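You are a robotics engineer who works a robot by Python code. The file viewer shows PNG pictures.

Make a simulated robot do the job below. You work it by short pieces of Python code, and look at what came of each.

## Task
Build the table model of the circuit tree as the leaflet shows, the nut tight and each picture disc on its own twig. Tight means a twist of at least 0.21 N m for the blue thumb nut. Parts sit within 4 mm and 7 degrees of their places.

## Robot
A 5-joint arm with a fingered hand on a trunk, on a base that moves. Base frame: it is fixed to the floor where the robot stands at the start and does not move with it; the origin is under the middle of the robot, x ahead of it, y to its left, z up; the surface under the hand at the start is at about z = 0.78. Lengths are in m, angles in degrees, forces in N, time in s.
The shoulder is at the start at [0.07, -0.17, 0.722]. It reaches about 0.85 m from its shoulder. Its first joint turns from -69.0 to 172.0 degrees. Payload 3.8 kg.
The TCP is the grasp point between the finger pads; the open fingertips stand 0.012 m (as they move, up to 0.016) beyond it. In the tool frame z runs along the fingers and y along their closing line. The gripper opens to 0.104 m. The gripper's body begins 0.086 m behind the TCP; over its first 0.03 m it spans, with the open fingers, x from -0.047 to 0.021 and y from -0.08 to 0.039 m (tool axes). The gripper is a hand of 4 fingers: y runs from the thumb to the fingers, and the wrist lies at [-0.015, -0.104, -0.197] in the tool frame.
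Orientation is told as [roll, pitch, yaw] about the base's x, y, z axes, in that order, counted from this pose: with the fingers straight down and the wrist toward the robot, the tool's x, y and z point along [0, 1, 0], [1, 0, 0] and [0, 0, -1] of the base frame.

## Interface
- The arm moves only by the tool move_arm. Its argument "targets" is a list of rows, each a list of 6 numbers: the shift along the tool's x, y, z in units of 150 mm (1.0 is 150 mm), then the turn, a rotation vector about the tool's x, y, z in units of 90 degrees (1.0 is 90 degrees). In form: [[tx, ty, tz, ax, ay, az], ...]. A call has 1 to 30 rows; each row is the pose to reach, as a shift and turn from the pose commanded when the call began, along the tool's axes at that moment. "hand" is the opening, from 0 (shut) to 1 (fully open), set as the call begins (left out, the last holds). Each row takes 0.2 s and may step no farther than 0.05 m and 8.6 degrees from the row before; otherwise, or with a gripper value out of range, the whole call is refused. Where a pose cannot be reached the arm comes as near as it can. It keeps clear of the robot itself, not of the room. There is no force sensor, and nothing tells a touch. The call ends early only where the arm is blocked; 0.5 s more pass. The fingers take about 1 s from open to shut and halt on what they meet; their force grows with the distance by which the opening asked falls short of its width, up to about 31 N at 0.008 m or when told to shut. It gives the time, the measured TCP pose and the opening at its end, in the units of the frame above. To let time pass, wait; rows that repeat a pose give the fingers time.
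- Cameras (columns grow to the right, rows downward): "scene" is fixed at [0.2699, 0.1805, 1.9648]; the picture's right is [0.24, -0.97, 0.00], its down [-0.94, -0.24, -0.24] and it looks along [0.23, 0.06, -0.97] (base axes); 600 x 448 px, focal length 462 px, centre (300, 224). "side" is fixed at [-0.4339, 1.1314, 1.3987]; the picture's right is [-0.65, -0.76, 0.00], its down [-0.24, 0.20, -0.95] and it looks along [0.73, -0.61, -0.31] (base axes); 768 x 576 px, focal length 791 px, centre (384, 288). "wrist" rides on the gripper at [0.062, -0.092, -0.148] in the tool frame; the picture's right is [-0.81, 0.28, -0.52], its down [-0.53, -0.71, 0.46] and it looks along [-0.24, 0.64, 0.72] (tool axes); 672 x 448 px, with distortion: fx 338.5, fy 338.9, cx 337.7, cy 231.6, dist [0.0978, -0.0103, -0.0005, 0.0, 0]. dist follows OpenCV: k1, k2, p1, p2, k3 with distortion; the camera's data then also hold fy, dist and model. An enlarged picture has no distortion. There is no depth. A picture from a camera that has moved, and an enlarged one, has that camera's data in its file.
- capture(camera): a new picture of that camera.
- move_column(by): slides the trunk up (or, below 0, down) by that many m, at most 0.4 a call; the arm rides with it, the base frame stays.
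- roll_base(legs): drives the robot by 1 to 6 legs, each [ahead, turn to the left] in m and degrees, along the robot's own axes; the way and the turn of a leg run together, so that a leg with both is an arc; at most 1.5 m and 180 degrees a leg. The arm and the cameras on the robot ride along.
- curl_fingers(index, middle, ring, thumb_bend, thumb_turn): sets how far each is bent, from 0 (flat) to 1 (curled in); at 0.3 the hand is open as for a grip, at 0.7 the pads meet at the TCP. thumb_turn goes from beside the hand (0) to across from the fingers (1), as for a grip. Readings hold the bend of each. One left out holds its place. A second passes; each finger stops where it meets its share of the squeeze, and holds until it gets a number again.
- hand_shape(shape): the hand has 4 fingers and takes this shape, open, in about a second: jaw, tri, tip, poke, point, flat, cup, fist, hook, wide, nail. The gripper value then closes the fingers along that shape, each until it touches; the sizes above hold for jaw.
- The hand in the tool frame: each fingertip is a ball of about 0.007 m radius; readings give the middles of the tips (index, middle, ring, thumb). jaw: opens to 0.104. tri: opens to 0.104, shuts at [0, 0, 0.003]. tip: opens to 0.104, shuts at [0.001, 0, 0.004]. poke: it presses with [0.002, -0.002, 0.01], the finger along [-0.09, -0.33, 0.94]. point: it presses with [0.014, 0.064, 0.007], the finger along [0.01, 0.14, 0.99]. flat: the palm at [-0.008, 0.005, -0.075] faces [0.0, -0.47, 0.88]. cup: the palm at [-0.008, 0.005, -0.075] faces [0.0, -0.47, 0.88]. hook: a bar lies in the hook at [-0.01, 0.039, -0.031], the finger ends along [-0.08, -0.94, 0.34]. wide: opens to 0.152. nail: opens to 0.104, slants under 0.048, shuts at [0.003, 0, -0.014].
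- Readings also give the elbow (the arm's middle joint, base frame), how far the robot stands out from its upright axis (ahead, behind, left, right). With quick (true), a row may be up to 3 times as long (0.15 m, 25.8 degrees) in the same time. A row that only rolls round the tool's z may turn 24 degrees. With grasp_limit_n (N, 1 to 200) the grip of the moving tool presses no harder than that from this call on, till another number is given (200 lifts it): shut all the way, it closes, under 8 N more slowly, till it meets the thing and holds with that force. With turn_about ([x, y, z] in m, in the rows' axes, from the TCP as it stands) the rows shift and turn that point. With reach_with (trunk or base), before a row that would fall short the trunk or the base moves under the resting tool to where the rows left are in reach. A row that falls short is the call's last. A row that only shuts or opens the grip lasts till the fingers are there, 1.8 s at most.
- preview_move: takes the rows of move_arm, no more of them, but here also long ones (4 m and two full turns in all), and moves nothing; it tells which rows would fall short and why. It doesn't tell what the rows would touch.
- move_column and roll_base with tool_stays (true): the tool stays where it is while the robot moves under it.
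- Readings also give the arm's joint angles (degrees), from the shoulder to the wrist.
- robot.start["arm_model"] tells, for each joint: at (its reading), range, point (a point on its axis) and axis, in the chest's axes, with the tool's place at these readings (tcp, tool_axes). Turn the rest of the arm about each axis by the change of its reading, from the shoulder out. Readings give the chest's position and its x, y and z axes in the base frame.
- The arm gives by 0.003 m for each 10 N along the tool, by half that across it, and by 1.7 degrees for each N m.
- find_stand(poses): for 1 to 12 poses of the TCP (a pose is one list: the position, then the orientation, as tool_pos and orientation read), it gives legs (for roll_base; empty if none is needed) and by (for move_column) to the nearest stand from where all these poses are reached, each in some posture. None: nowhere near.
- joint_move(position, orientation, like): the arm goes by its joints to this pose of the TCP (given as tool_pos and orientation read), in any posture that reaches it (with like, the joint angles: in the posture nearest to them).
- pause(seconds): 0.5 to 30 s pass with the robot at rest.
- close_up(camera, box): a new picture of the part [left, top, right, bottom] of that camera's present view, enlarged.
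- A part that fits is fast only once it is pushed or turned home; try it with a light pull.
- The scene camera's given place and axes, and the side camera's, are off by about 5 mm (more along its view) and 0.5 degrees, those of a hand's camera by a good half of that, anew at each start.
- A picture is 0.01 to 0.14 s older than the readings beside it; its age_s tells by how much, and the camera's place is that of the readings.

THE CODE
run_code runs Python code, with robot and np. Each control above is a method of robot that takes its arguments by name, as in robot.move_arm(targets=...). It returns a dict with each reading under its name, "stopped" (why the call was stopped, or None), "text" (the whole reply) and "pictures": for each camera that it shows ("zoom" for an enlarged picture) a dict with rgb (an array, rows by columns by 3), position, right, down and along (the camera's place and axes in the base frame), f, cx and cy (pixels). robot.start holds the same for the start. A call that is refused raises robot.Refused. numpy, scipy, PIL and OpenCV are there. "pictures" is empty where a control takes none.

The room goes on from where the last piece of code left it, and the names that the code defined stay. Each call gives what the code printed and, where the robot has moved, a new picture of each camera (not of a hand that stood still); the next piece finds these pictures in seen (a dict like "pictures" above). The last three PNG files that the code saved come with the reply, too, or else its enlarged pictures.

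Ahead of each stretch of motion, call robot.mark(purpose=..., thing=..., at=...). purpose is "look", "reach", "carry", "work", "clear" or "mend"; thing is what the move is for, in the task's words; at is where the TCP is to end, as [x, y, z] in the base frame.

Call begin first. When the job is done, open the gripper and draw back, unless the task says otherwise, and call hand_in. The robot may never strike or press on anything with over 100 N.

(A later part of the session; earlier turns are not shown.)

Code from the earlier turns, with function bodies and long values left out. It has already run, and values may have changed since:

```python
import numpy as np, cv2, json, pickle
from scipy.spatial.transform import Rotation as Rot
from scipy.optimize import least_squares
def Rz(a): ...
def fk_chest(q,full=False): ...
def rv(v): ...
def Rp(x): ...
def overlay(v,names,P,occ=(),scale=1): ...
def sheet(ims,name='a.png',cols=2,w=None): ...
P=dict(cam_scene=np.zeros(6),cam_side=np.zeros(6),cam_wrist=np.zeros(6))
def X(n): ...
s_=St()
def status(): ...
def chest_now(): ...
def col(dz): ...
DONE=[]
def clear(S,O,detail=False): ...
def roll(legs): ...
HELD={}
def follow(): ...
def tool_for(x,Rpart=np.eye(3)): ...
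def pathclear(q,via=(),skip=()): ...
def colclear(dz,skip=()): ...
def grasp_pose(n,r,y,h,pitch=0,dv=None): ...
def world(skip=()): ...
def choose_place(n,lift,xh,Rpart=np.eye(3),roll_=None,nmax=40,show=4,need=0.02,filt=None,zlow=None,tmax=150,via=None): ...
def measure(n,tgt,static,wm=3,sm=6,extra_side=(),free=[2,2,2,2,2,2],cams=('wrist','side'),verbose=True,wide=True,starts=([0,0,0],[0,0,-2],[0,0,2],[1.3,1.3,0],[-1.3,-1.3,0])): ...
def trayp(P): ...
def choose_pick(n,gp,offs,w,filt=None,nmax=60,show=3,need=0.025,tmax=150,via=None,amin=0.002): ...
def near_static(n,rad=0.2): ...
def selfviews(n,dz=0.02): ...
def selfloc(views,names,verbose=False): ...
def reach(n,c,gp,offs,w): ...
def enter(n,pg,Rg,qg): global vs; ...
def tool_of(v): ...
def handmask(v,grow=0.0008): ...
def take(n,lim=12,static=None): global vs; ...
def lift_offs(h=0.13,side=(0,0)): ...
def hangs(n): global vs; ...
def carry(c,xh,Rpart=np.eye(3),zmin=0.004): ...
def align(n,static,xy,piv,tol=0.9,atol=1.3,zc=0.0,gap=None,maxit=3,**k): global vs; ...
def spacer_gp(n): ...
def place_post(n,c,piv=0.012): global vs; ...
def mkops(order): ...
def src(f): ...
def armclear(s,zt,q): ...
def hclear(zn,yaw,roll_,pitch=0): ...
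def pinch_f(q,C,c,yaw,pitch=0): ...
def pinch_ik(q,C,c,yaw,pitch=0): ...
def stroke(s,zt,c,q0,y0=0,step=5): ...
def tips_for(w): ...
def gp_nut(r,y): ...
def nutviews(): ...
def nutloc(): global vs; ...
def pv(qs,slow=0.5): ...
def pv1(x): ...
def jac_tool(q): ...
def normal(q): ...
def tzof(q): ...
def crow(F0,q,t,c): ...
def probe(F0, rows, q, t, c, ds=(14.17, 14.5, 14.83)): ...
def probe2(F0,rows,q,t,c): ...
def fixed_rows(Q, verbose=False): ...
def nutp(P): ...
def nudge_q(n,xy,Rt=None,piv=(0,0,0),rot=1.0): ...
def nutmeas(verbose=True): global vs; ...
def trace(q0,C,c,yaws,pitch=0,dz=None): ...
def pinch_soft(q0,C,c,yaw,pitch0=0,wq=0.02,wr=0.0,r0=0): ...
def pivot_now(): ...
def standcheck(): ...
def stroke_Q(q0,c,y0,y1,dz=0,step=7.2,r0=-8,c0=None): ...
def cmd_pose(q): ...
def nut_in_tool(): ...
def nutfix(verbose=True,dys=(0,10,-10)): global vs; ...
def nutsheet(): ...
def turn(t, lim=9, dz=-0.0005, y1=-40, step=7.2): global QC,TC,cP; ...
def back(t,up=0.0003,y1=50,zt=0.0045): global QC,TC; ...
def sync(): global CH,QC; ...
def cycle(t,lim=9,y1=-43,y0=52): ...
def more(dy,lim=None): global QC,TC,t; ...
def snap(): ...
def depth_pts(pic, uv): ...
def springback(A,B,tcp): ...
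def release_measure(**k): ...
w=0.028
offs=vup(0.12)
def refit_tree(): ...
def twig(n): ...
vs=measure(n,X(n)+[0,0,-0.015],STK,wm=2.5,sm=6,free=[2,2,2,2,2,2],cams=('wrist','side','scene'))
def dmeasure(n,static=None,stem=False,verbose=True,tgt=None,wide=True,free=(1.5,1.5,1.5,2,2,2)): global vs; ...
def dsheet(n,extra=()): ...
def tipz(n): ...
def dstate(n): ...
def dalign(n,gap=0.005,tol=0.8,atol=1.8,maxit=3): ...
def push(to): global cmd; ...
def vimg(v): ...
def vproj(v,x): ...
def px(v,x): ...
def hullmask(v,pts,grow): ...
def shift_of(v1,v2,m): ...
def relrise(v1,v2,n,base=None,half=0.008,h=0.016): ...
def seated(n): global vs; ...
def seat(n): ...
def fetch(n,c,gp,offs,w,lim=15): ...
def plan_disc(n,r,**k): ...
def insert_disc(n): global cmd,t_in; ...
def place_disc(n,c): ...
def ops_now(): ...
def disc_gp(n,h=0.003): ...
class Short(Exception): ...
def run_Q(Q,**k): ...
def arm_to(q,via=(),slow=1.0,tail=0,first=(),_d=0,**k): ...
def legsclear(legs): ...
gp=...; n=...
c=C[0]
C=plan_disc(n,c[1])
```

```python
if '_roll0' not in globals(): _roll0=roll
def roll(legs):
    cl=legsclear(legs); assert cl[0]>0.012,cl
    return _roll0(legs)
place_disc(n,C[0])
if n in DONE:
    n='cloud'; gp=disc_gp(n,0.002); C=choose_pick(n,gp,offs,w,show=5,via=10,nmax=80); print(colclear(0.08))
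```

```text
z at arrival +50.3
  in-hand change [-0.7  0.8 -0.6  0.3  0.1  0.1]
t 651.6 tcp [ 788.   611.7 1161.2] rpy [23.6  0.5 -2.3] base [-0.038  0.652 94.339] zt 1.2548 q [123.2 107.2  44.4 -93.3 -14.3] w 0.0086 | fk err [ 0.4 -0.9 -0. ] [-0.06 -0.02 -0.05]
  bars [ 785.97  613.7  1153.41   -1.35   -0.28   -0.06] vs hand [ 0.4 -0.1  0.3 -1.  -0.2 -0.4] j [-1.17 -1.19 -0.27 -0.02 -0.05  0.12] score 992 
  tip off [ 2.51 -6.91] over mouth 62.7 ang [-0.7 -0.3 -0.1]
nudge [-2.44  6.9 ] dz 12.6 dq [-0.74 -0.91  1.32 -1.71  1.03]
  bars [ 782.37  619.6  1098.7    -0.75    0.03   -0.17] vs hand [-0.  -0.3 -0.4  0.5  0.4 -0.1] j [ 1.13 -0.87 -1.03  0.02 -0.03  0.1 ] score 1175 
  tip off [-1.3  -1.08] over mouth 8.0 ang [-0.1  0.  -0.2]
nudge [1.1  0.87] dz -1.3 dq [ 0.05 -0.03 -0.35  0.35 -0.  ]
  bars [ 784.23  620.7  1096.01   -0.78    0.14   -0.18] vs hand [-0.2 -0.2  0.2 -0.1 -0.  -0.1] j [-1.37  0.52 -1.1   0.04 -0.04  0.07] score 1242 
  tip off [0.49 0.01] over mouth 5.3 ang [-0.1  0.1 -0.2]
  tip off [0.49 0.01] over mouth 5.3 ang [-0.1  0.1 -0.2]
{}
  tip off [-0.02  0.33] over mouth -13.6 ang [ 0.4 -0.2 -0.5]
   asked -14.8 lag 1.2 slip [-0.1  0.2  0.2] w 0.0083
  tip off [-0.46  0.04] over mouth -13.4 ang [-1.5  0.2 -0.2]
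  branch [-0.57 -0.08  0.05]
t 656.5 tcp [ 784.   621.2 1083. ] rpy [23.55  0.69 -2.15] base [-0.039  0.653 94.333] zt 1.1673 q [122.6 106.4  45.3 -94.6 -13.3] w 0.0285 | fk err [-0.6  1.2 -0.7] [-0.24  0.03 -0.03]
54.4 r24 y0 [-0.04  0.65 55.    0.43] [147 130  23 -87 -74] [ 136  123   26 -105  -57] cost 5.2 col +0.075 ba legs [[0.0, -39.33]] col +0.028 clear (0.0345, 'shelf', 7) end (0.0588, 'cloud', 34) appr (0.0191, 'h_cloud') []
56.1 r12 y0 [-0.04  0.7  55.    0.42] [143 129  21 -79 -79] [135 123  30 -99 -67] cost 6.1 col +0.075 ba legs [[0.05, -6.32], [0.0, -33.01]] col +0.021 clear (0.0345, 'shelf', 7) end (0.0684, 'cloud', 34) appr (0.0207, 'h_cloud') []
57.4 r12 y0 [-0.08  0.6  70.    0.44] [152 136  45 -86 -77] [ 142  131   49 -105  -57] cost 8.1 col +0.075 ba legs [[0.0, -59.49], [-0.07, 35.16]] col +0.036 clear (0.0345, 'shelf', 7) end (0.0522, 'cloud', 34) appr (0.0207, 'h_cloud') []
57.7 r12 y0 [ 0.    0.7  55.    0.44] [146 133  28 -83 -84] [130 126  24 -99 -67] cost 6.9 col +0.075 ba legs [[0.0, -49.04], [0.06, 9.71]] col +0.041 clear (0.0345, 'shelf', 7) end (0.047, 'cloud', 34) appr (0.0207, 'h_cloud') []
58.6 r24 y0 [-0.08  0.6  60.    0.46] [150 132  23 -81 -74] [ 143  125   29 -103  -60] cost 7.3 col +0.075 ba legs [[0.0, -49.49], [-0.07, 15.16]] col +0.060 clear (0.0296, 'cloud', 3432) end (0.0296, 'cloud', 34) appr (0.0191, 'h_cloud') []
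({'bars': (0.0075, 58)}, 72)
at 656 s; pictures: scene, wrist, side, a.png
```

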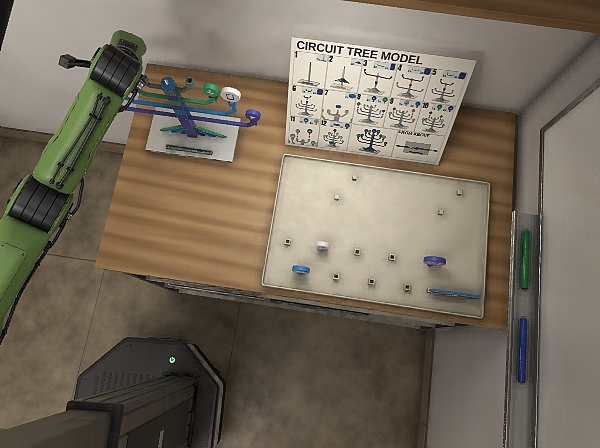

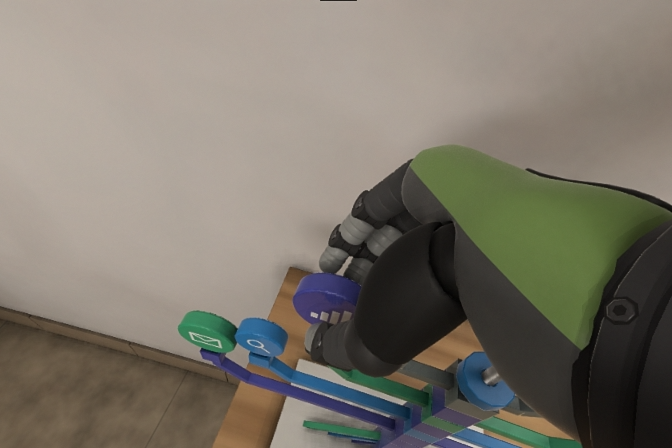

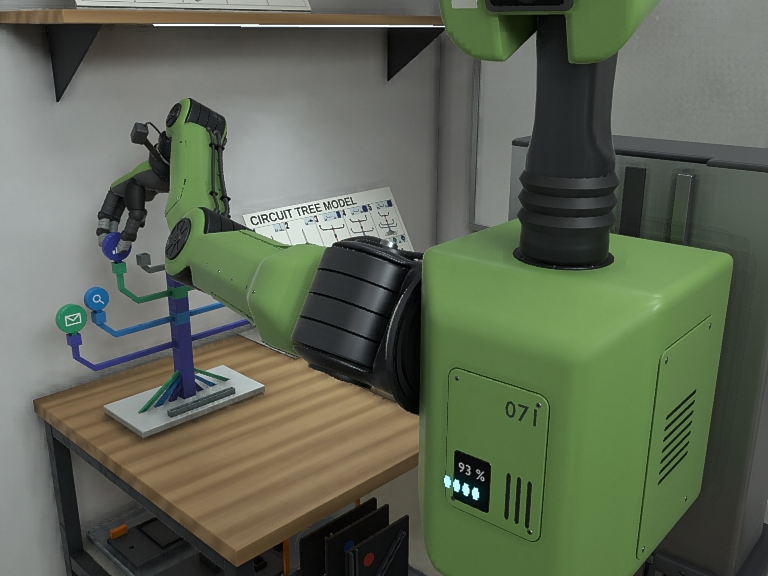

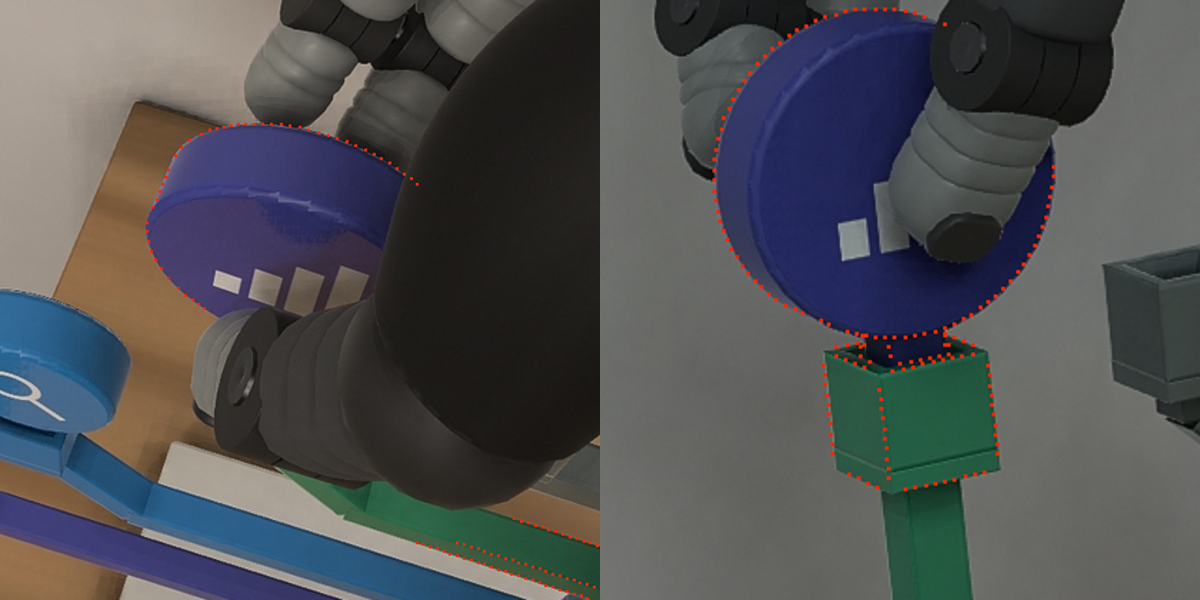

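```python
c=C[0]; fetch(n,c,gp,offs,w); C=plan_disc(n,c[1]); sheet([overlay(v,[n],P) for v in vs[:1]],w=400,cols=1)
```

```text
rot err [ 0.   -0.88  0.03] q [146.5 130.3  23.6 -87.1 -75. ] clear {'cloud': 0.0073}
  selfloc j [-0.4   0.49 -0.1   0.02  0.01  0.01] score 60
  rot err [ 0.   -1.16  0.04] dist [  1.    0.6 -22.5]
  selfloc j [-0.31 -0.81 -0.27 -0.02  0.01 -0.01] score 58
  err [-0.4  0.7 -0.9] rpy [23.  -0.1 -2.5] tips [[20.3, 8.8, 4.4], [20.7, -8.5, -2.2], [-22.8, 0.2, 1.4]]
t 666.9 tcp [452.5 177.9 827.3] rpy [23.04 -0.07 -2.45] base [-0.039  0.653 55.218] zt 1.2695 q [146.7 130.3  23.6 -86.9 -75.2] w 0.0284 | fk err [ 0.1  1.2 -0.2] [ 0.01  0.09 -0.04]
closed w 0.0082 part moved [-0.5  0.7 -0.  -1.4 -1.   0. ] in hand [-1.2 -0.7  4.5]
lift [ 136.  123.   26. -105.  -57.] {'h_cloud': -0.001, 'table': 0.0028}
47.5 [-0.04  0.65 70.    0.05] [123  90  30 -93 -19] cost 4.0 col -0.041 ba legs [[0.0, 14.78]] col -0.025 clear (0.0206, 'shelf', 2197) end (0.0206, 'shelf', 10) []
48.0 [-0.08  0.5  85.    0.08] [119  96  30 -85 -11] cost 5.4 col -0.012 ba legs [[0.0, 9.68], [-0.16, 20.1]] col -0.025 clear (0.0215, 'shelf', 3283) end (0.0215, 'shelf', 10) []
48.3 [-0.04  0.65 65.    0.02] [122  83  29 -95 -16] cost 4.2 col -0.076 ba legs [[0.0, 9.78]] col -0.025 clear (0.0206, 'shelf', 1997) end (0.0206, 'shelf', 10) []
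49.0 [-0.08  0.55 70.    0.03] [118  81  24 -87  -9] cost 5.7 col -0.067 ba legs [[0.0, 11.24], [-0.11, 3.54]] col -0.025 clear (0.0215, 'shelf', 2984) end (0.0215, 'shelf', 10) []
at 668 s; pictures: scene, wrist, side, a.png
```

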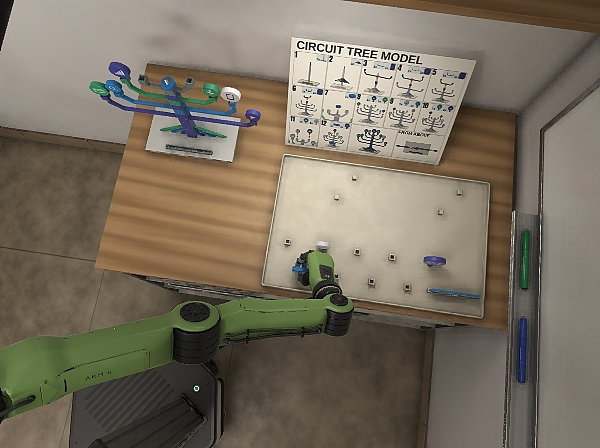

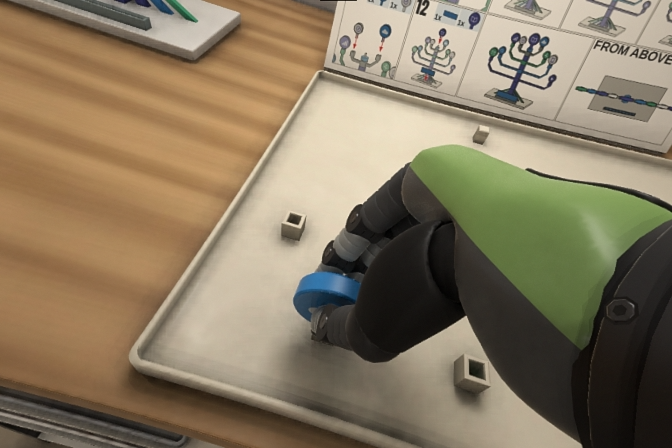

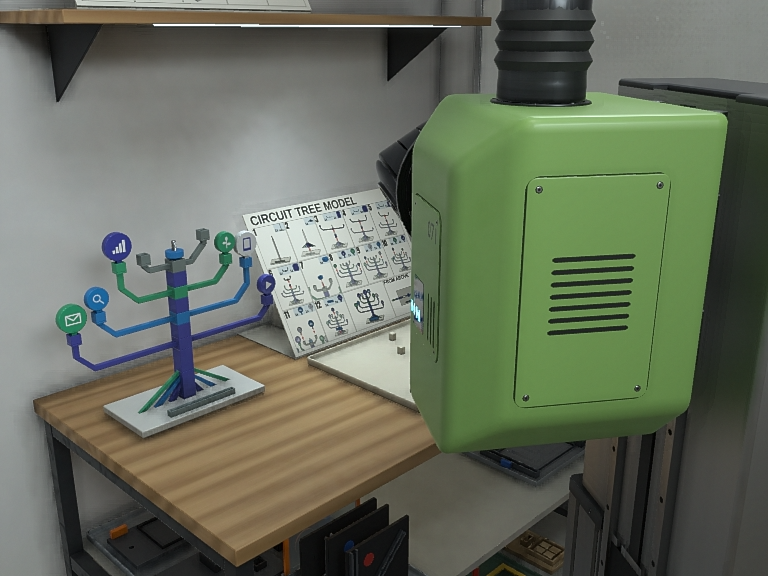

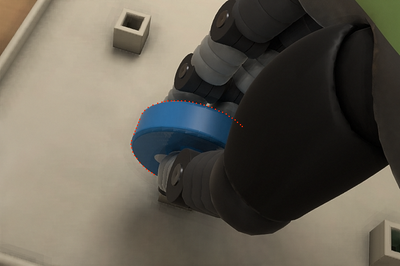

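```python
def ik_mix(p,R,q0=None,wz=1/25.,C=None):
    o,Rc=C or chest_now(); q0=s_.q if q0 is None else np.array(q0)
    def f(q):
        a,b=fk_chest(q); d=(o+Rc@a-p)*1e3
        return np.r_[d[:2]*10,d[2]*wz,np.degrees(Rot.from_matrix(R.T@Rc@b).as_rotvec())]
    s=least_squares(f,q0,x_scale=5); return s.x,p[2]+s.fun[2]/wz*1e-3,np.abs(s.fun[3:]).max()
def nudge_q(n,xy,Rt=None,piv=(0,0,0),rot=1.0):
    Rn=Rp(P[n]); c=X(n)+Rn@np.array(piv); Rt=np.eye(3) if Rt is None else Rt
    dR=rv(rot*Rot.from_matrix(Rt@Rn.T).as_rotvec()); ct=np.r_[np.array(xy)*1e-3,c[2]]
    pt=X(n)-Rn@HELD['R'].T@HELD['t']; o,Rc=chest_now(); a0,b0=fk_chest(s_.q); p0=o+Rc@a0; R0_=Rc@b0
    for it in range(2):
        p=p0+(ct+dR@(pt-c)-pt); q,z,e=ik_mix(p,dR@R0_ if it==0 else Rw,q0=s_.q) if it==0 else ik_mix(p,Rw,q0=q)
        if it==0: Rw=dR@R0_; dR=Rc@fk_chest(q)[1]@R0_.T
    dz=z-p0[2]; cl=pathclear(q); print('nudge',np.round((p-p0)[:2]*1e3,2),'dz %.1f'%(dz*1e3),'dq',np.round(q-s_.q,2),'rot left %.1f'%e,cl[:2])
    assert not(cl[1] in('shelf','bracket') and cl[0]<0.006),cl
    return q,dz
def carry(c,xh,Rpart=np.eye(3),zmin=0.004):
    _,r,y,s,t,Ql=c; n=HELD['n']; ph,Rh=tool_for(xh,Rpart); same=abs(t['z1']-s_.zt)<0.01; merged=same and (t['order']=='ab' or not t['legs'])
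    def goal(C=None):
        ph,Rh=tool_for(xh,Rpart); zp=ph[2]+0.018+t['z1']-t['z2']; q,zq,e=ik_mix(np.r_[ph[:2],zp],Rh,s[4:9],wz=1/12.,C=C); print('  arrival %+.1f (plan %+.1f) rot left %.1f'%((zq-ph[2])*1e3,(zp-ph[2])*1e3,e)); return q,zq,ph
    e_=t['end']; Ce=lambda:(np.array([e_[0],e_[1],s_.zt]),Rz(e_[2])) if t['legs'] else None
    if merged:
        q,zq,ph=goal(Ce()); assert zq>ph[2]+zmin
        arm_to(q,via=[*Ql[2:],*t['via']],first=Ql[:2],slow=0.85); follow()
        if t['legs']: assert hangs(n); roll(t['legs']); follow()
    else:
        arm_to(Ql[-1],via=Ql[2:-1],first=Ql[:2],slow=0.7); follow(); assert hangs(n)
        if not same: col(t['z1']-s_.zt); follow()
        if t['order']=='ba':
            if t['legs']: roll(t['legs']); follow()
            q,zq,ph=goal()
            if zq<ph[2]+zmin: col(ph[2]+0.012-zq); follow()
            cl=pathclear(q,t['via']); print('  arm path',cl,np.round(q,1)); assert cl[0]>0.009
            arm_to(q,via=t['via']); follow()
        else:
            q,zq,ph=goal(Ce()); cl=pathclear(q,t['via']); assert cl[0]>0.01,cl
            arm_to(q,via=t['via']); follow(); roll(t['legs']); follow()
    status()
place_disc(n,C[0])
if n in DONE:
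    n='gauge'; gp=disc_gp(n,0.003); C=choose_pick(n,gp,offs,w,show=5,via=10,nmax=80); print(colclear(0.06))
```

```text
in-hand change [-0.9 -0.1 -0.1  1.9 -0.1 -0.1]
  arrival +50.0 (plan +43.0) rot left 0.5
  arm path (0.0196, 'shelf', 1828) [122.7  89.8  32.3 -94.4 -17.5]
ended short: row 3 (row 3: the arm is stretched; short by 0.021 m and 2.0 degrees) going on from row 2 dev 1.0
t 677.7 tcp [ 782.3  466.8 1180.5] rpy [23.4  1.2 -2.5] base [-0.038  0.653 69.947] zt 1.2294 q [122.7  90.   31.7 -94.1 -17.5] w 0.0067 | fk err [ 0.5  1.  -0.9] [-0.07 -0.06  0.12]
  cloud [ 779.23  466.71 1176.13   -0.26    0.78   -0.2 ] vs hand [-0.6 -0.3  1.1 -0.4  0.2 -0.3] j [-0.67 -0.81 -0.48  0.07 -0.08  0.04] score 1424 
  tip off [-3.01 -2.16] over mouth 60.4 ang [ 0.7  0.8 -0.2]
nudge [2.84 2.11] dz 0.1 dq [-0.01 -0.2  -0.42  0.7   0.31] rot left 0.0 (0.0191, 'shelf')
  cloud [ 782.75  468.37 1123.33   -0.88    0.55   -0.01] vs hand [ 0.  -0.1 -0.  -0.2  0.2  0.1] j [-1.31 -0.32 -1.94  0.02 -0.07  0.04] score 1844 
  tip off [ 0.67 -0.37] over mouth 7.6 ang [ 0.1  0.5 -0. ]
  tip off [ 0.67 -0.37] over mouth 7.6 ang [ 0.1  0.5 -0. ]
{}
  tip off [ 0.02 -0.22] over mouth -13.8 ang [1.3 0.8 0.1]
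   asked -14.8 lag 1.0 slip [ 0.2 -0.3 -0.3] w 0.0068
  tip off [0.04 0.02] over mouth -13.5 ang [ 2.5 -0.  -0.2]
  branch [-0.92  0.03  0.01]
t 682.0 tcp [ 784.3  467.4 1105.5] rpy [23.4   0.85 -3.09] base [-0.038  0.652 69.947] zt 1.1528 q [122.7  89.8  31.4 -93.2 -17.1] w 0.0295 | fk err [-0.4  0.9 -0.2] [-0.12  0.05 -0.02]
({'cloud': (0.0046, 418)}, 72)
at 682 s; pictures: scene, wrist, side, a.png
```

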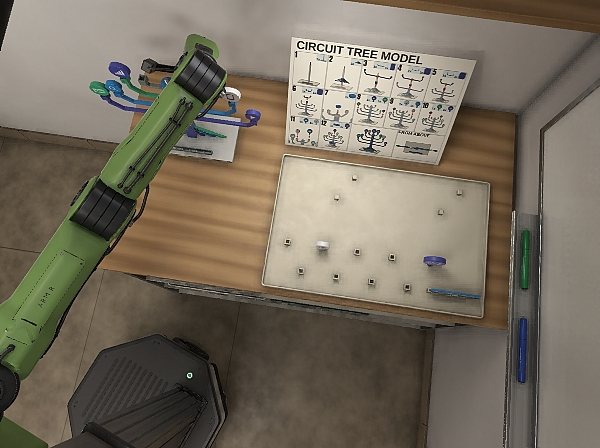

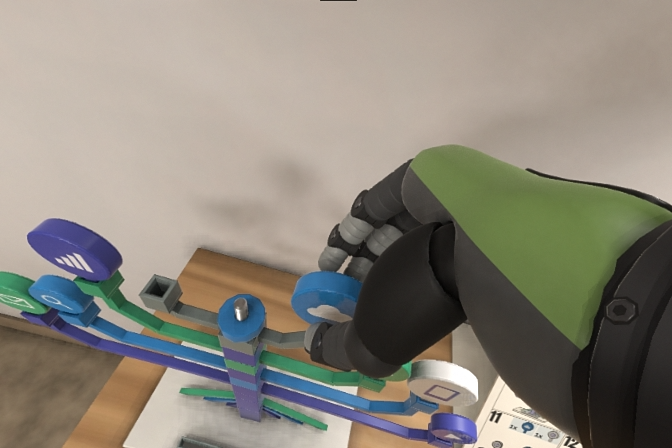

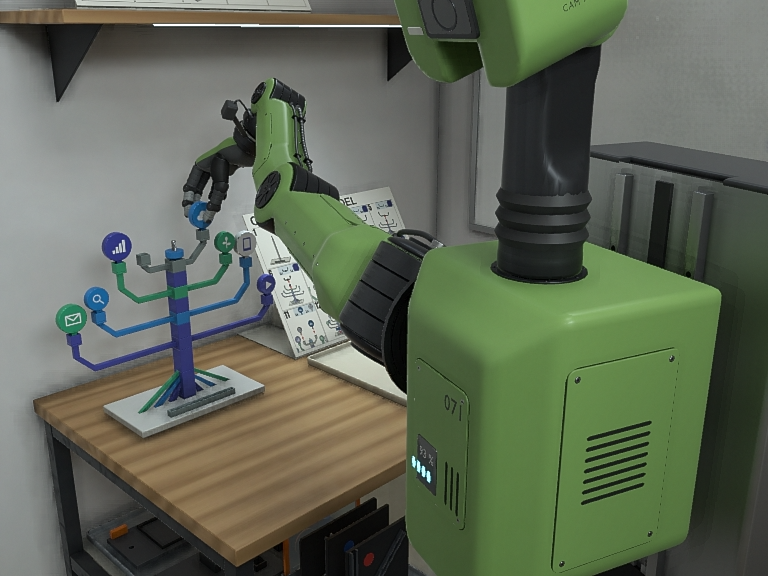

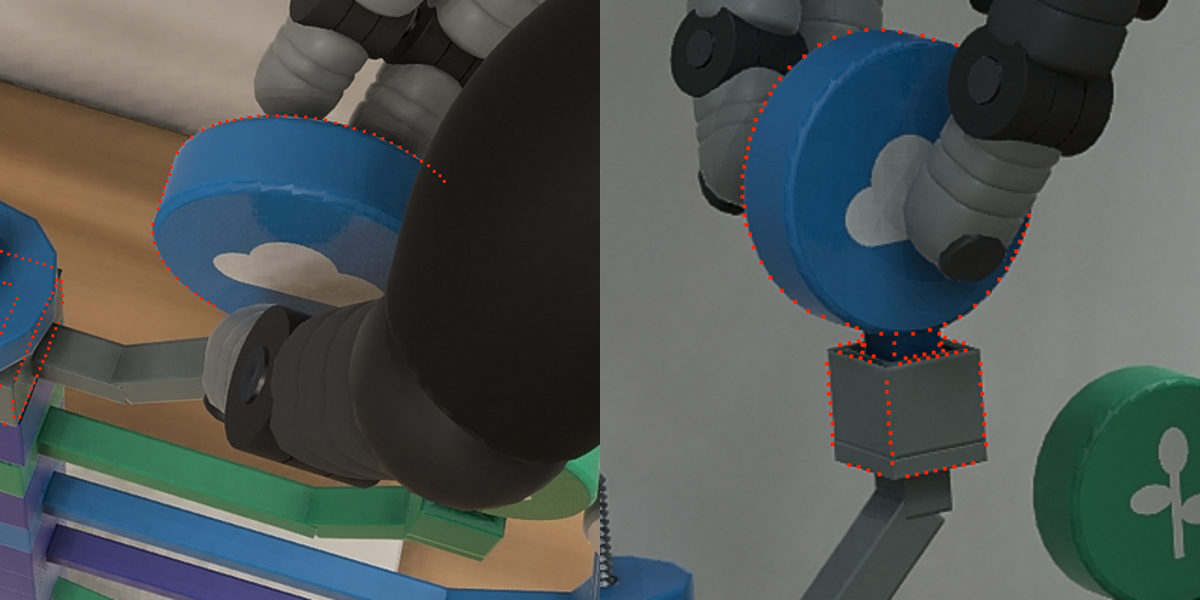

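```python
C=choose_pick(n,gp,offs,w,show=6,via=10,nmax=80,need=0.018)
```

```text
43.7 r24 y0 [-0.08  0.5  70.    0.41] [151 130  35 -87 -65] [ 147  123   48 -107  -55] cost 5.9 col +0.050 ba legs [[0.0, 9.44], [-0.16, -9.39]] col +0.043 clear (0.0187, 'shelf', 356) end (0.0518, 'gauge', 34) appr (0.0168, 'h_gauge') []
44.7 r12 y0 [-0.08  0.55 70.    0.41] [145 130  30 -76 -70] [143 124  46 -98 -64] cost 5.5 col +0.075 ba legs [[-0.11, -4.23], [0.0, 4.29]] col +0.025 clear (0.0205, 'shelf', 7) end (0.0725, 'gauge', 34) appr (0.0183, 'h_gauge') []
45.6 r24 y0 [-0.12  0.45 75.    0.42] [152 130  35 -82 -62] [ 150  123   50 -103  -55] cost 6.2 col +0.075 ba legs [[-0.22, 0.0], [0.0, 6.99]] col +0.026 clear (0.0205, 'shelf', 7) end (0.0708, 'gauge', 58) appr (0.0168, 'h_gauge') []
45.9 r-12 y0 [-0.04  0.65 70.    0.43] [143 134  30 -59 -86] [142 129  50 -84 -82] cost 3.0 col +0.075 ba legs [] col +0.041 clear (0.0205, 'shelf', 7) end (0.0565, 'gauge', 58) appr (0.0187, 'h_gauge') []
46.3 r24 y0 [-0.08  0.45 75.    0.45] [157 134  42 -86 -67] [ 153  127   54 -107  -55] cost 6.5 col +0.050 ba legs [[-0.21, 16.83], [0.0, -11.77]] col +0.080 clear (0.0182, 'cloud', 859) end (0.0189, 'gauge', 34) appr (0.0168, 'h_gauge') []
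46.7 r0 y0 [-0.08  0.6  70.    0.41] [140 131  25 -65 -75] [138 125  42 -89 -69] cost 7.3 col +0.075 ba legs [[-0.07, -37.03], [0.0, 37.08]] col +0.023 clear (0.0205, 'shelf', 7) end (0.0756, 'gauge', 58) appr (0.0199, 'h_gauge') []
at 682 s; pictures: none, as the robot has not moved
```

```python
c=C[3]; fetch(n,c,gp,offs,w); C=plan_disc(n,c[1],need=0.014); sheet([overlay(v,[n],P) for v in vs[:1]],w=400,cols=1)
```

```text
rot err [ 0.03 -0.43  0.01] q [143.4 134.5  31.1 -59.5 -86.3] clear {'gauge': 0.0083}
  selfloc j [-0.83 -0.71 -0.27 -0.02  0.02 -0.03] score 71
  rot err [ 0.06 -0.92  0.03] dist [ -0.2  -1.7 -22.1]
  selfloc j [-0.09  0.22 -0.33  0.01  0.    0.  ] score 59
  err [-0.6 -0.9  0. ] rpy [-13.    0.4  -2.5] tips [[20.2, 7.4, 0.6], [20.6, -9.9, 4.4], [-22.4, -0.5, 3.6]]
t 691.4 tcp [521.9 132.5 825.8] rpy [-12.96   0.4   -2.48] base [-0.037  0.654 69.952] zt 1.2670 q [142.3 134.4  29.5 -58.7 -85.8] w 0.0292 | fk err [-2.3 -0.6 -0.2] [-0.16  0.15 -0.06]
closed w 0.005 part moved [-0.5 -1.7  0.   0.  -0.2 -0. ] in hand [ 1.2 -1.   7. ]
lift [141. 129.  49. -83. -82.] {'h_gauge': -0.001, 'table': 0.0025}
39.8 [-0.08  0.5  80.    0.05] [ 73  78  40 -91   6] cost 3.5 col -0.088 ba legs [[-0.16, 8.93]] col +0.000 clear (0.0163, 'h_gauge', 78) end (0.03, 'grey', 92) [[113. 112.  60. -95. -38.]]
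40.3 [-0.08  0.45 85.    0.07] [ 71  79  36 -88  10] cost 3.6 col -0.070 ba legs [[-0.21, 13.78]] col +0.000 clear (0.0159, 'cloud', 4587) end (0.0302, 'grey', 92) [[135. 138.  55. -86. -36.]]
40.5 [-0.08  0.55 65.    0.08] [ 71  63  47 -92   7] cost 3.1 col -0.063 ba legs [[-0.11, -5.11]] col +0.000 clear (0.0143, 'shelf', 3168) end (0.0183, 'bars', 94) [[ 94.  97.  51. -94. -38.]]
40.7 [ -0.08   0.55 100.     0.06] [ 79 105  21 -77  -4] cost 5.4 col -0.076 ba legs [[-0.11, -4.8], [0.0, 34.84]] col +0.000 clear (0.0161, 'bars', 5640) end (0.0161, 'bars', 94) [[136. 122.  75. -73. -43.]]
at 693 s; pictures: scene, wrist, side, a.png
```

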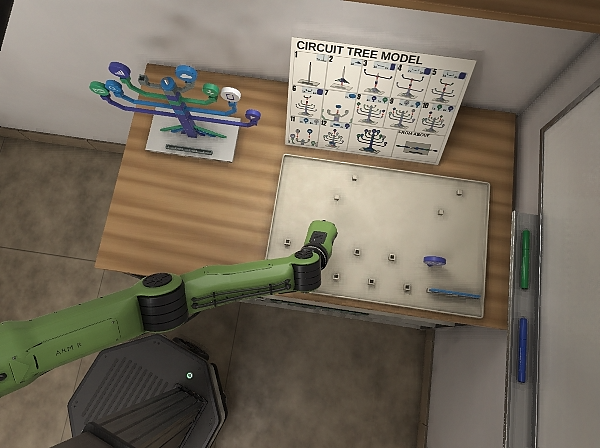

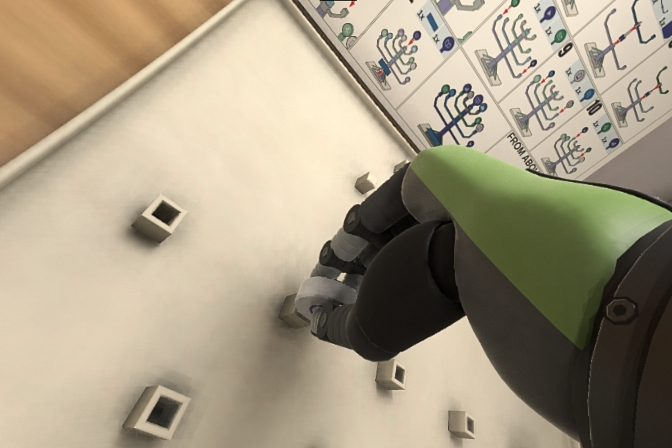

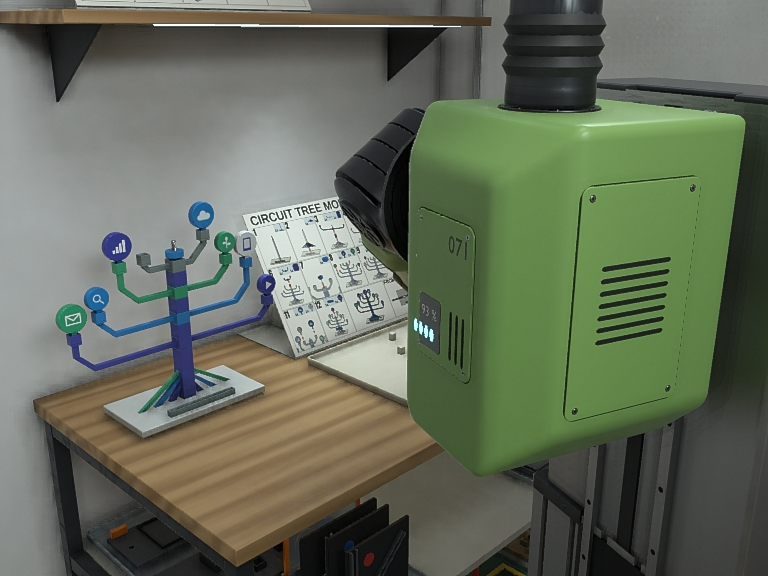

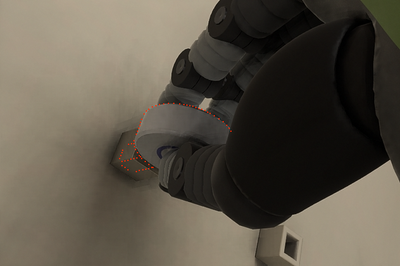

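```python
import inspect
print(n, HELD if not isinstance(HELD,dict) else {k:(v if np.size(v)<20 else '...') for k,v in HELD.items()})
print(DONE)
print({k:(np.round(v,3) if isinstance(v,(np.ndarray,float)) else v) for k,v in C[0].items()} if isinstance(C[0],dict) else C[0])
```

```text
gauge {'n': 'gauge', 't': array([ 0.0012, -0.001 ,  0.007 ]), 'R': array([[ 0.0352,  0.9734, -0.2262],
       [ 0.9993, -0.0377, -0.0067],
       [-0.0151, -0.2258, -0.9741]])}
['root', 'long', 'purple', 's1', 'blue', 's2', 'green', 's3', 'grey', 'nut', 'play', 'mail', 'phone', 'lens', 'plant', 'bars', 'cloud']
(np.float64(39.752604907200144), -12, 0, array([ -0.08  ,   0.5   ,  80.    ,   0.0508,  72.9911,  77.5982,  40.1284, -91.0543,   5.992 ,  23.5219,   0.0477]), {'cost': np.float64(3.5294375488455496), 'z1': np.float64(1.1794526265825258), 'z2': np.float64(1.1794526265825258), 'legs': [[-0.15997522073998643, 8.925481869572735]], 'order': 'ba', 'cl': (0.0163, 'h_gauge', 78), 'cl2': (0.03, 'grey', 92), 'end': array([-0.08  ,  0.5   , 78.8779]), 'via': (array([112.6018, 111.914 ,  60.2985, -95.3201, -37.9154]),)}, [array([142.8587, 133.968 ,  32.0885, -61.3473, -85.8464]), array([143.4214, 133.3494,  35.439 , -64.9412, -85.7886]), array([143.698 , 131.7453,  42.1189, -72.6909, -84.9465]), array([141.3147, 129.1943,  49.0799, -82.6806, -81.8228])])
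at 693 s; pictures: none, as the robot has not moved
```

```python
place_disc(n,C[0])
```

```text
in-hand change [-0.8 -0.7  0.2 -0.3  0.3  1.3]
  arrival +18.9 (plan +18.0) rot left 0.1
  arm path (0.0164, 'bars', 3858) [ 71.6  76.5  41.5 -91.7   6. ]
t 704.9 tcp [ 781.4  580.7 1128.7] rpy [-14.2   0.2  -1.7] base [-0.08   0.499 79.173] zt 1.1810 q [ 71.7  76.4  41.6 -91.9   6. ] w 0.0048 | fk err [-0.9  0.2 -0.6] [ 0.03 -0.14 -0.02]
  gauge [ 778.58  580.23 1123.5     0.32    0.4     0.34] vs hand [-1.1  0.6  2.3  0.2  0.2  0.4] j [-0.71  0.49 -0.7  -0.02 -0.07  0.04] score 2127 
  tip off [-5.09  1.87] over mouth 32.7 ang [1.2 0.4 0.3]
nudge [ 4.77 -1.72] dz -8.2 dq [-1.21  0.02 -1.3   1.67  1.51] rot left 0.1 (0.0147, 'bars')
  gauge [ 783.18  578.19 1098.62    0.03    1.67    1.8 ] vs hand [-0.4  0.9  0.5  0.7  1.8  1.9] j [-0.08 -0.13 -0.69 -0.02 -0.08 -0.02] score 2224 
  tip off [-1.26  0.7 ] over mouth 7.9 ang [0.9 1.7 1.8]
nudge [0.07 0.48] dz 3.6 dq [-2.77  0.17  2.1  -0.5   1.65] rot left 0.0 (0.008, 'grey')
  gauge [ 784.81  578.5  1100.18   -1.88   -0.27   -1.41] vs hand [ 0.7 -1.  -0.7 -1.  -0.5 -1.6] j [ 0.18 -0.37 -1.11 -0.01 -0.05 -0.01] score 2168 
  tip off [ 1.51 -0.93] over mouth 9.4 ang [-1.  -0.3 -1.4]
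nudge [-1.1  -0.06] dz 5.9 dq [ 2.17  0.07 -0.05 -0.35 -1.39] rot left 0.1 (0.0093, 'grey')
  gauge [ 783.71  577.97 1106.17   -1.19   -0.06   -0.19] vs hand [ 0.2 -0.1 -0.2 -0.1  0.   0.2] j [-0.46  0.23 -0.15  0.01  0.04  0.04] score 2160 
  tip off [ 0.31 -0.72] over mouth 15.4 ang [-0.3 -0.1 -0.2]
  tip off [ 0.31 -0.72] over mouth 15.4 ang [-0.3 -0.1 -0.2]
{'bars': (0.0064, 454)}
  tip off [-0.2  -0.67] over mouth -13.9 ang [-0.5  0.4  0.2]
   asked -14.8 lag 0.9 slip [-0.1  0.3  0.5] w 0.0049
  tip off [-0.31 -0.09] over mouth -13.5 ang [ 0.1  0.3 -0.1]
  branch [-0.94  0.09  0.  ]
t 710.6 tcp [ 785.9  579.5 1082.3] rpy [-15.32  -1.4   -2.76] base [-0.081  0.499 79.167] zt 1.1336 q [ 69.4  76.7  42.3 -90.9   7.9] w 0.0276 | fk err [-0.1  1.5  0.5] [-0.11  0.01  0.09]
at 711 s; pictures: scene, wrist, side, a.png
```

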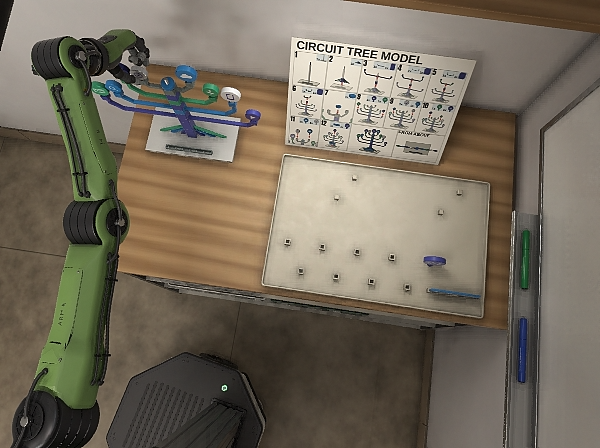

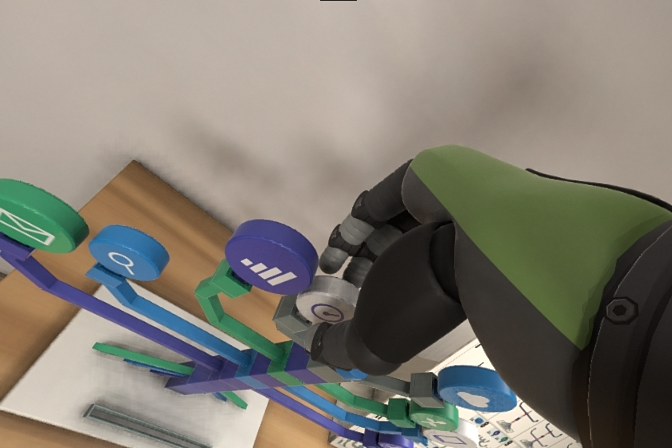

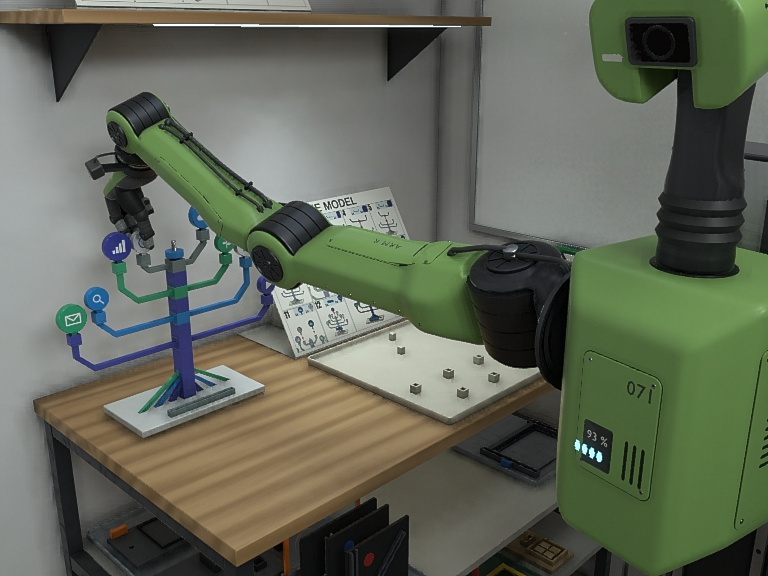

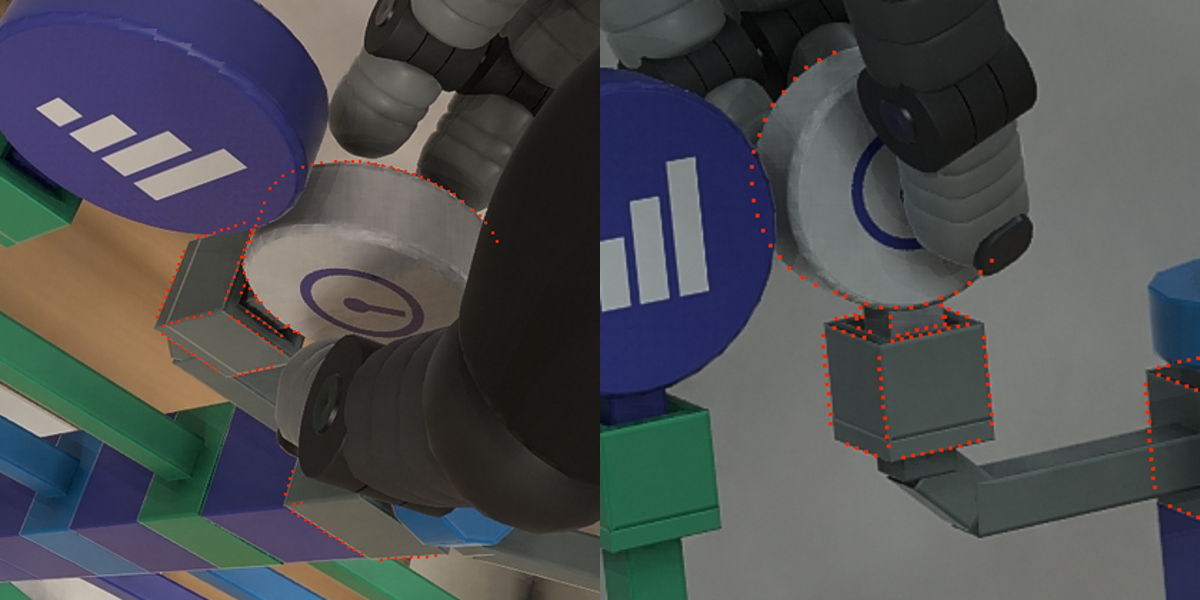

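```python
from PIL import Image
def z_(cam,box): return robot.close_up(camera=cam,box=box)['pictures']['zoom']
a=z_('scene',[315,110,415,170]); b=z_('scene',[375,110,455,170]); c_=z_('scene',[405,240,500,311]); d_=z_('scene',[140,100,250,182])
ims=[Image.fromarray(x['rgb']).resize((800,560)) for x in (a,b,c_,d_)]
W=Image.new('RGB',(1600,1120))
for i,im in enumerate(ims): W.paste(im,((i%2)*800,(i//2)*560))
W.save('a.png')
print(P['plate'],P['book'],P.get('h_plate'),P.get('h_book'))
print([k for k in P if not k.startswith('j_')])
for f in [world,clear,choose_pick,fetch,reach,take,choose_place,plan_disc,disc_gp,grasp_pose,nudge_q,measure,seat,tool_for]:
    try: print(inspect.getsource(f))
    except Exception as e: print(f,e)
```

```text
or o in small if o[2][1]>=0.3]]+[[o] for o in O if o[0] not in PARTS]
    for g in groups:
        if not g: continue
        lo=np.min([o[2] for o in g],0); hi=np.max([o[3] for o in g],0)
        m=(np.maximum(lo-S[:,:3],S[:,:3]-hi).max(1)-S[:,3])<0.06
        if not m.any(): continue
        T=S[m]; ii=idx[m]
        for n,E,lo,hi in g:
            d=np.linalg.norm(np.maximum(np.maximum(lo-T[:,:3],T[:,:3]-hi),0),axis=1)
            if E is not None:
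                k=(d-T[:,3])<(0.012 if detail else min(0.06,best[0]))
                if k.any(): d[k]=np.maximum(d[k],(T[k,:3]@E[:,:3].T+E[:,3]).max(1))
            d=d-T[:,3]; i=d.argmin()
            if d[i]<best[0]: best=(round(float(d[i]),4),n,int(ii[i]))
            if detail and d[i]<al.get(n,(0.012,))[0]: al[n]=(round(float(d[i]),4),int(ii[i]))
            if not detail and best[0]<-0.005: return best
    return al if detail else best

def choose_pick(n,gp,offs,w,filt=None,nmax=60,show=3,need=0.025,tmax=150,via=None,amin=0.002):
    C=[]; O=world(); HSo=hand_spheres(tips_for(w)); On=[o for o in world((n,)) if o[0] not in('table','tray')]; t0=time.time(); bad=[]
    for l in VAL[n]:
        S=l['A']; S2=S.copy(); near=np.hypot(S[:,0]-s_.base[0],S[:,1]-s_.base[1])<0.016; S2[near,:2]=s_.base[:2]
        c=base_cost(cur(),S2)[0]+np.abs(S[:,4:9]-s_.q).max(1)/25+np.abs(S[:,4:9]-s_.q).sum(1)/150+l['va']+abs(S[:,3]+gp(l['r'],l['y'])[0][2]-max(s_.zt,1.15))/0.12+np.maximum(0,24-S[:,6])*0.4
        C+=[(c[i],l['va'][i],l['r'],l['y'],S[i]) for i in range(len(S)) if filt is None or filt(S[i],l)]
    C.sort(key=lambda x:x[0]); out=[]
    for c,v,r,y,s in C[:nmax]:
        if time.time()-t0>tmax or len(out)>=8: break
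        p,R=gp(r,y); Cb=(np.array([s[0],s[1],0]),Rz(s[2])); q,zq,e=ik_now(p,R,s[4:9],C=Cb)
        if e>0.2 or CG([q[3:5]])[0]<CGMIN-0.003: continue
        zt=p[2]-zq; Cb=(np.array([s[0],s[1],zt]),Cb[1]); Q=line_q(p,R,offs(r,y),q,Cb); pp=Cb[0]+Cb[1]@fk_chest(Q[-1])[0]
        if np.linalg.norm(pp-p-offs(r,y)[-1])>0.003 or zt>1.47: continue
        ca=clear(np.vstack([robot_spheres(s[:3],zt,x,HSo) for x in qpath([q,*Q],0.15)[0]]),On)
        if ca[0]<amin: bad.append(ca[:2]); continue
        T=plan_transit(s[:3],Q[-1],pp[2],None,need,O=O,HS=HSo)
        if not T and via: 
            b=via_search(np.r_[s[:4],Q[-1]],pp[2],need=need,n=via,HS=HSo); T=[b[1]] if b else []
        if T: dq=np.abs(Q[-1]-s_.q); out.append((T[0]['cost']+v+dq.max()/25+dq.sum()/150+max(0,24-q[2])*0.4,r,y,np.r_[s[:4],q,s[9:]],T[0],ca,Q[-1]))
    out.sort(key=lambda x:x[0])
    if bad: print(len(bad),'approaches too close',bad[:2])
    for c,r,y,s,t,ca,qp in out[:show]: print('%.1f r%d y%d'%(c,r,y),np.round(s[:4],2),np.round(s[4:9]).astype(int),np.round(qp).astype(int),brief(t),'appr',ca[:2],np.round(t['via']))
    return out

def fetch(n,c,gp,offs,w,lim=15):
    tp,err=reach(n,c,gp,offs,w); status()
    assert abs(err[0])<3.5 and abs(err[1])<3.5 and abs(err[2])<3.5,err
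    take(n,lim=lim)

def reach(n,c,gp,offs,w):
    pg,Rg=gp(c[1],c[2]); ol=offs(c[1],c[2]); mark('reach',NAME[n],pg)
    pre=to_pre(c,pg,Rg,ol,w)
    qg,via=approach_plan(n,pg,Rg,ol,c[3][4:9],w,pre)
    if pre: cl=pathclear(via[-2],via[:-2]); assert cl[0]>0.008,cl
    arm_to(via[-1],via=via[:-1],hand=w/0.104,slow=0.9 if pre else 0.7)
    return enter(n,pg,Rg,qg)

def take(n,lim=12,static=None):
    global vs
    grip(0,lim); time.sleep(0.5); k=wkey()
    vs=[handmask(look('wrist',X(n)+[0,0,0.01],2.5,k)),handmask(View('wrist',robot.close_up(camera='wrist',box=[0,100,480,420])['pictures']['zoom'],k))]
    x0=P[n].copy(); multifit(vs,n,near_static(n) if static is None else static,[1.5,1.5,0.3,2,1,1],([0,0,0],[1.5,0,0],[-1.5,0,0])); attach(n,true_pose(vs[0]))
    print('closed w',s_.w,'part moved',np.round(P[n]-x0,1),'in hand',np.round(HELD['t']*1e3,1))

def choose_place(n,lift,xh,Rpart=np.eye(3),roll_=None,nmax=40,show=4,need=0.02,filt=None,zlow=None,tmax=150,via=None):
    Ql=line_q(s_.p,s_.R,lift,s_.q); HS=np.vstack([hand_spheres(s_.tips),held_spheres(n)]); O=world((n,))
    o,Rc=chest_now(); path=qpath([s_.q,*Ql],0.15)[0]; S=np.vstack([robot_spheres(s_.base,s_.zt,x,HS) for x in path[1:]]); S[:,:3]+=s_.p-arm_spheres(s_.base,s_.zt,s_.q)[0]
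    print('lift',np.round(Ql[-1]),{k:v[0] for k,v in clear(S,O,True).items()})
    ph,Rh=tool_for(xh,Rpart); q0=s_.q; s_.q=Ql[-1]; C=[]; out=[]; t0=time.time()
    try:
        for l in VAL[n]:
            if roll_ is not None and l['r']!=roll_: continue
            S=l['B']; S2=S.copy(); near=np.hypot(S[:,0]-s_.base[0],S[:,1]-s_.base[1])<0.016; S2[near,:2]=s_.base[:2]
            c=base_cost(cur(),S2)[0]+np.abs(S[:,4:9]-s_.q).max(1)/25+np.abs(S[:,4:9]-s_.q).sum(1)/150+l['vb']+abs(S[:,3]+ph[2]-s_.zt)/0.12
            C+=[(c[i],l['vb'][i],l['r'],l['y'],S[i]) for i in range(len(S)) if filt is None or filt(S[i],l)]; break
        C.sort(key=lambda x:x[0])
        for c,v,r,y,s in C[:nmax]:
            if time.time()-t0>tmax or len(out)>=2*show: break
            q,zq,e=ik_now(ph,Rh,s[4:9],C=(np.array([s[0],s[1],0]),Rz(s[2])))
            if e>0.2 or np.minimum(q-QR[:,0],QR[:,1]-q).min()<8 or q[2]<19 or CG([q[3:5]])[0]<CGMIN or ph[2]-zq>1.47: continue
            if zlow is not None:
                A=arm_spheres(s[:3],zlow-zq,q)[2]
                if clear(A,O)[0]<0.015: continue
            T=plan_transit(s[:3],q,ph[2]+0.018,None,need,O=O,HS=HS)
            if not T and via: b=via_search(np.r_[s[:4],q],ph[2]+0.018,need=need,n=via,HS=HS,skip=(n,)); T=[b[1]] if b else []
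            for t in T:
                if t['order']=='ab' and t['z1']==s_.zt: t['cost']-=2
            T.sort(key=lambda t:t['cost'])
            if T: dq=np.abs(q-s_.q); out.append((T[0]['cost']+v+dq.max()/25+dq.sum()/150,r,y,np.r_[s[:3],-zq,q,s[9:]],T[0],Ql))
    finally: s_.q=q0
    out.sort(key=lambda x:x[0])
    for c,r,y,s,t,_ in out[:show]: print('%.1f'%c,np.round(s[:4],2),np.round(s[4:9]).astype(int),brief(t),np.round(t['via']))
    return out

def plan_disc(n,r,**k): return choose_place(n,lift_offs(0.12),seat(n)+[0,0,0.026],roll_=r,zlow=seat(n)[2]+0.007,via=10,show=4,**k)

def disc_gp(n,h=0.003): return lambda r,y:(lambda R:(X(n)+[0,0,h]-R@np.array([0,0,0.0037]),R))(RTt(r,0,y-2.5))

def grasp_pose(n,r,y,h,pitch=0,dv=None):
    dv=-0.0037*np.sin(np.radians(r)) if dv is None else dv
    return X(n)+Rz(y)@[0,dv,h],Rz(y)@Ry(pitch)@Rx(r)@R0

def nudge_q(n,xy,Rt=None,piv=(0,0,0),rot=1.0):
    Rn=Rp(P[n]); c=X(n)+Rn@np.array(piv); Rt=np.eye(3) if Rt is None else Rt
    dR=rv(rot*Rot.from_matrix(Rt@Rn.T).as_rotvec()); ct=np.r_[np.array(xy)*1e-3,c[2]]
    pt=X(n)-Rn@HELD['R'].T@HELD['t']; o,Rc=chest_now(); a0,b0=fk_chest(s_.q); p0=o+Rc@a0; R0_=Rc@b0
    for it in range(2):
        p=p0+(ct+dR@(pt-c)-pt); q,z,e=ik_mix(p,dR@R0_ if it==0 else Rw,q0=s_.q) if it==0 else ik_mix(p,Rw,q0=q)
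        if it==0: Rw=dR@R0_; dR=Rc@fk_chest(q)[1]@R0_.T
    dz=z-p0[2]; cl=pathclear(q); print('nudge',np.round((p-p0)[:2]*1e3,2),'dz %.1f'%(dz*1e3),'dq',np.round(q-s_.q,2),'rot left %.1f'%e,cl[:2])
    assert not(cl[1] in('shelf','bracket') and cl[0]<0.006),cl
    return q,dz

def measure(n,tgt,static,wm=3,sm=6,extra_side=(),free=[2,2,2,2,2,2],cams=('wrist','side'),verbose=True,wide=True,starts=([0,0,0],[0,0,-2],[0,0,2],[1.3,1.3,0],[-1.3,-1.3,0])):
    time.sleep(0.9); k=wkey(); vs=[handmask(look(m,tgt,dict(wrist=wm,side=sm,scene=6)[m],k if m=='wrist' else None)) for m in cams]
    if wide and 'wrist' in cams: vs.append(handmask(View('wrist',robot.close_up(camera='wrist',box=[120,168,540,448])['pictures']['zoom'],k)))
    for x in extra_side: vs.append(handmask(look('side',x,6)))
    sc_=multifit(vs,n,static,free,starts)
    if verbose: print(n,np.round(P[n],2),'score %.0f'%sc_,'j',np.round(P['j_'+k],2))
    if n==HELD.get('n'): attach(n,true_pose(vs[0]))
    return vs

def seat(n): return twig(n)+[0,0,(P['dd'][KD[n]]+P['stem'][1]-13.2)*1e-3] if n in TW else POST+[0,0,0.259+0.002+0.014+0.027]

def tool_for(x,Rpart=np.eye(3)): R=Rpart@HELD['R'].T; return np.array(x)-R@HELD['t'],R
at 711 s; pictures: a.png
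```

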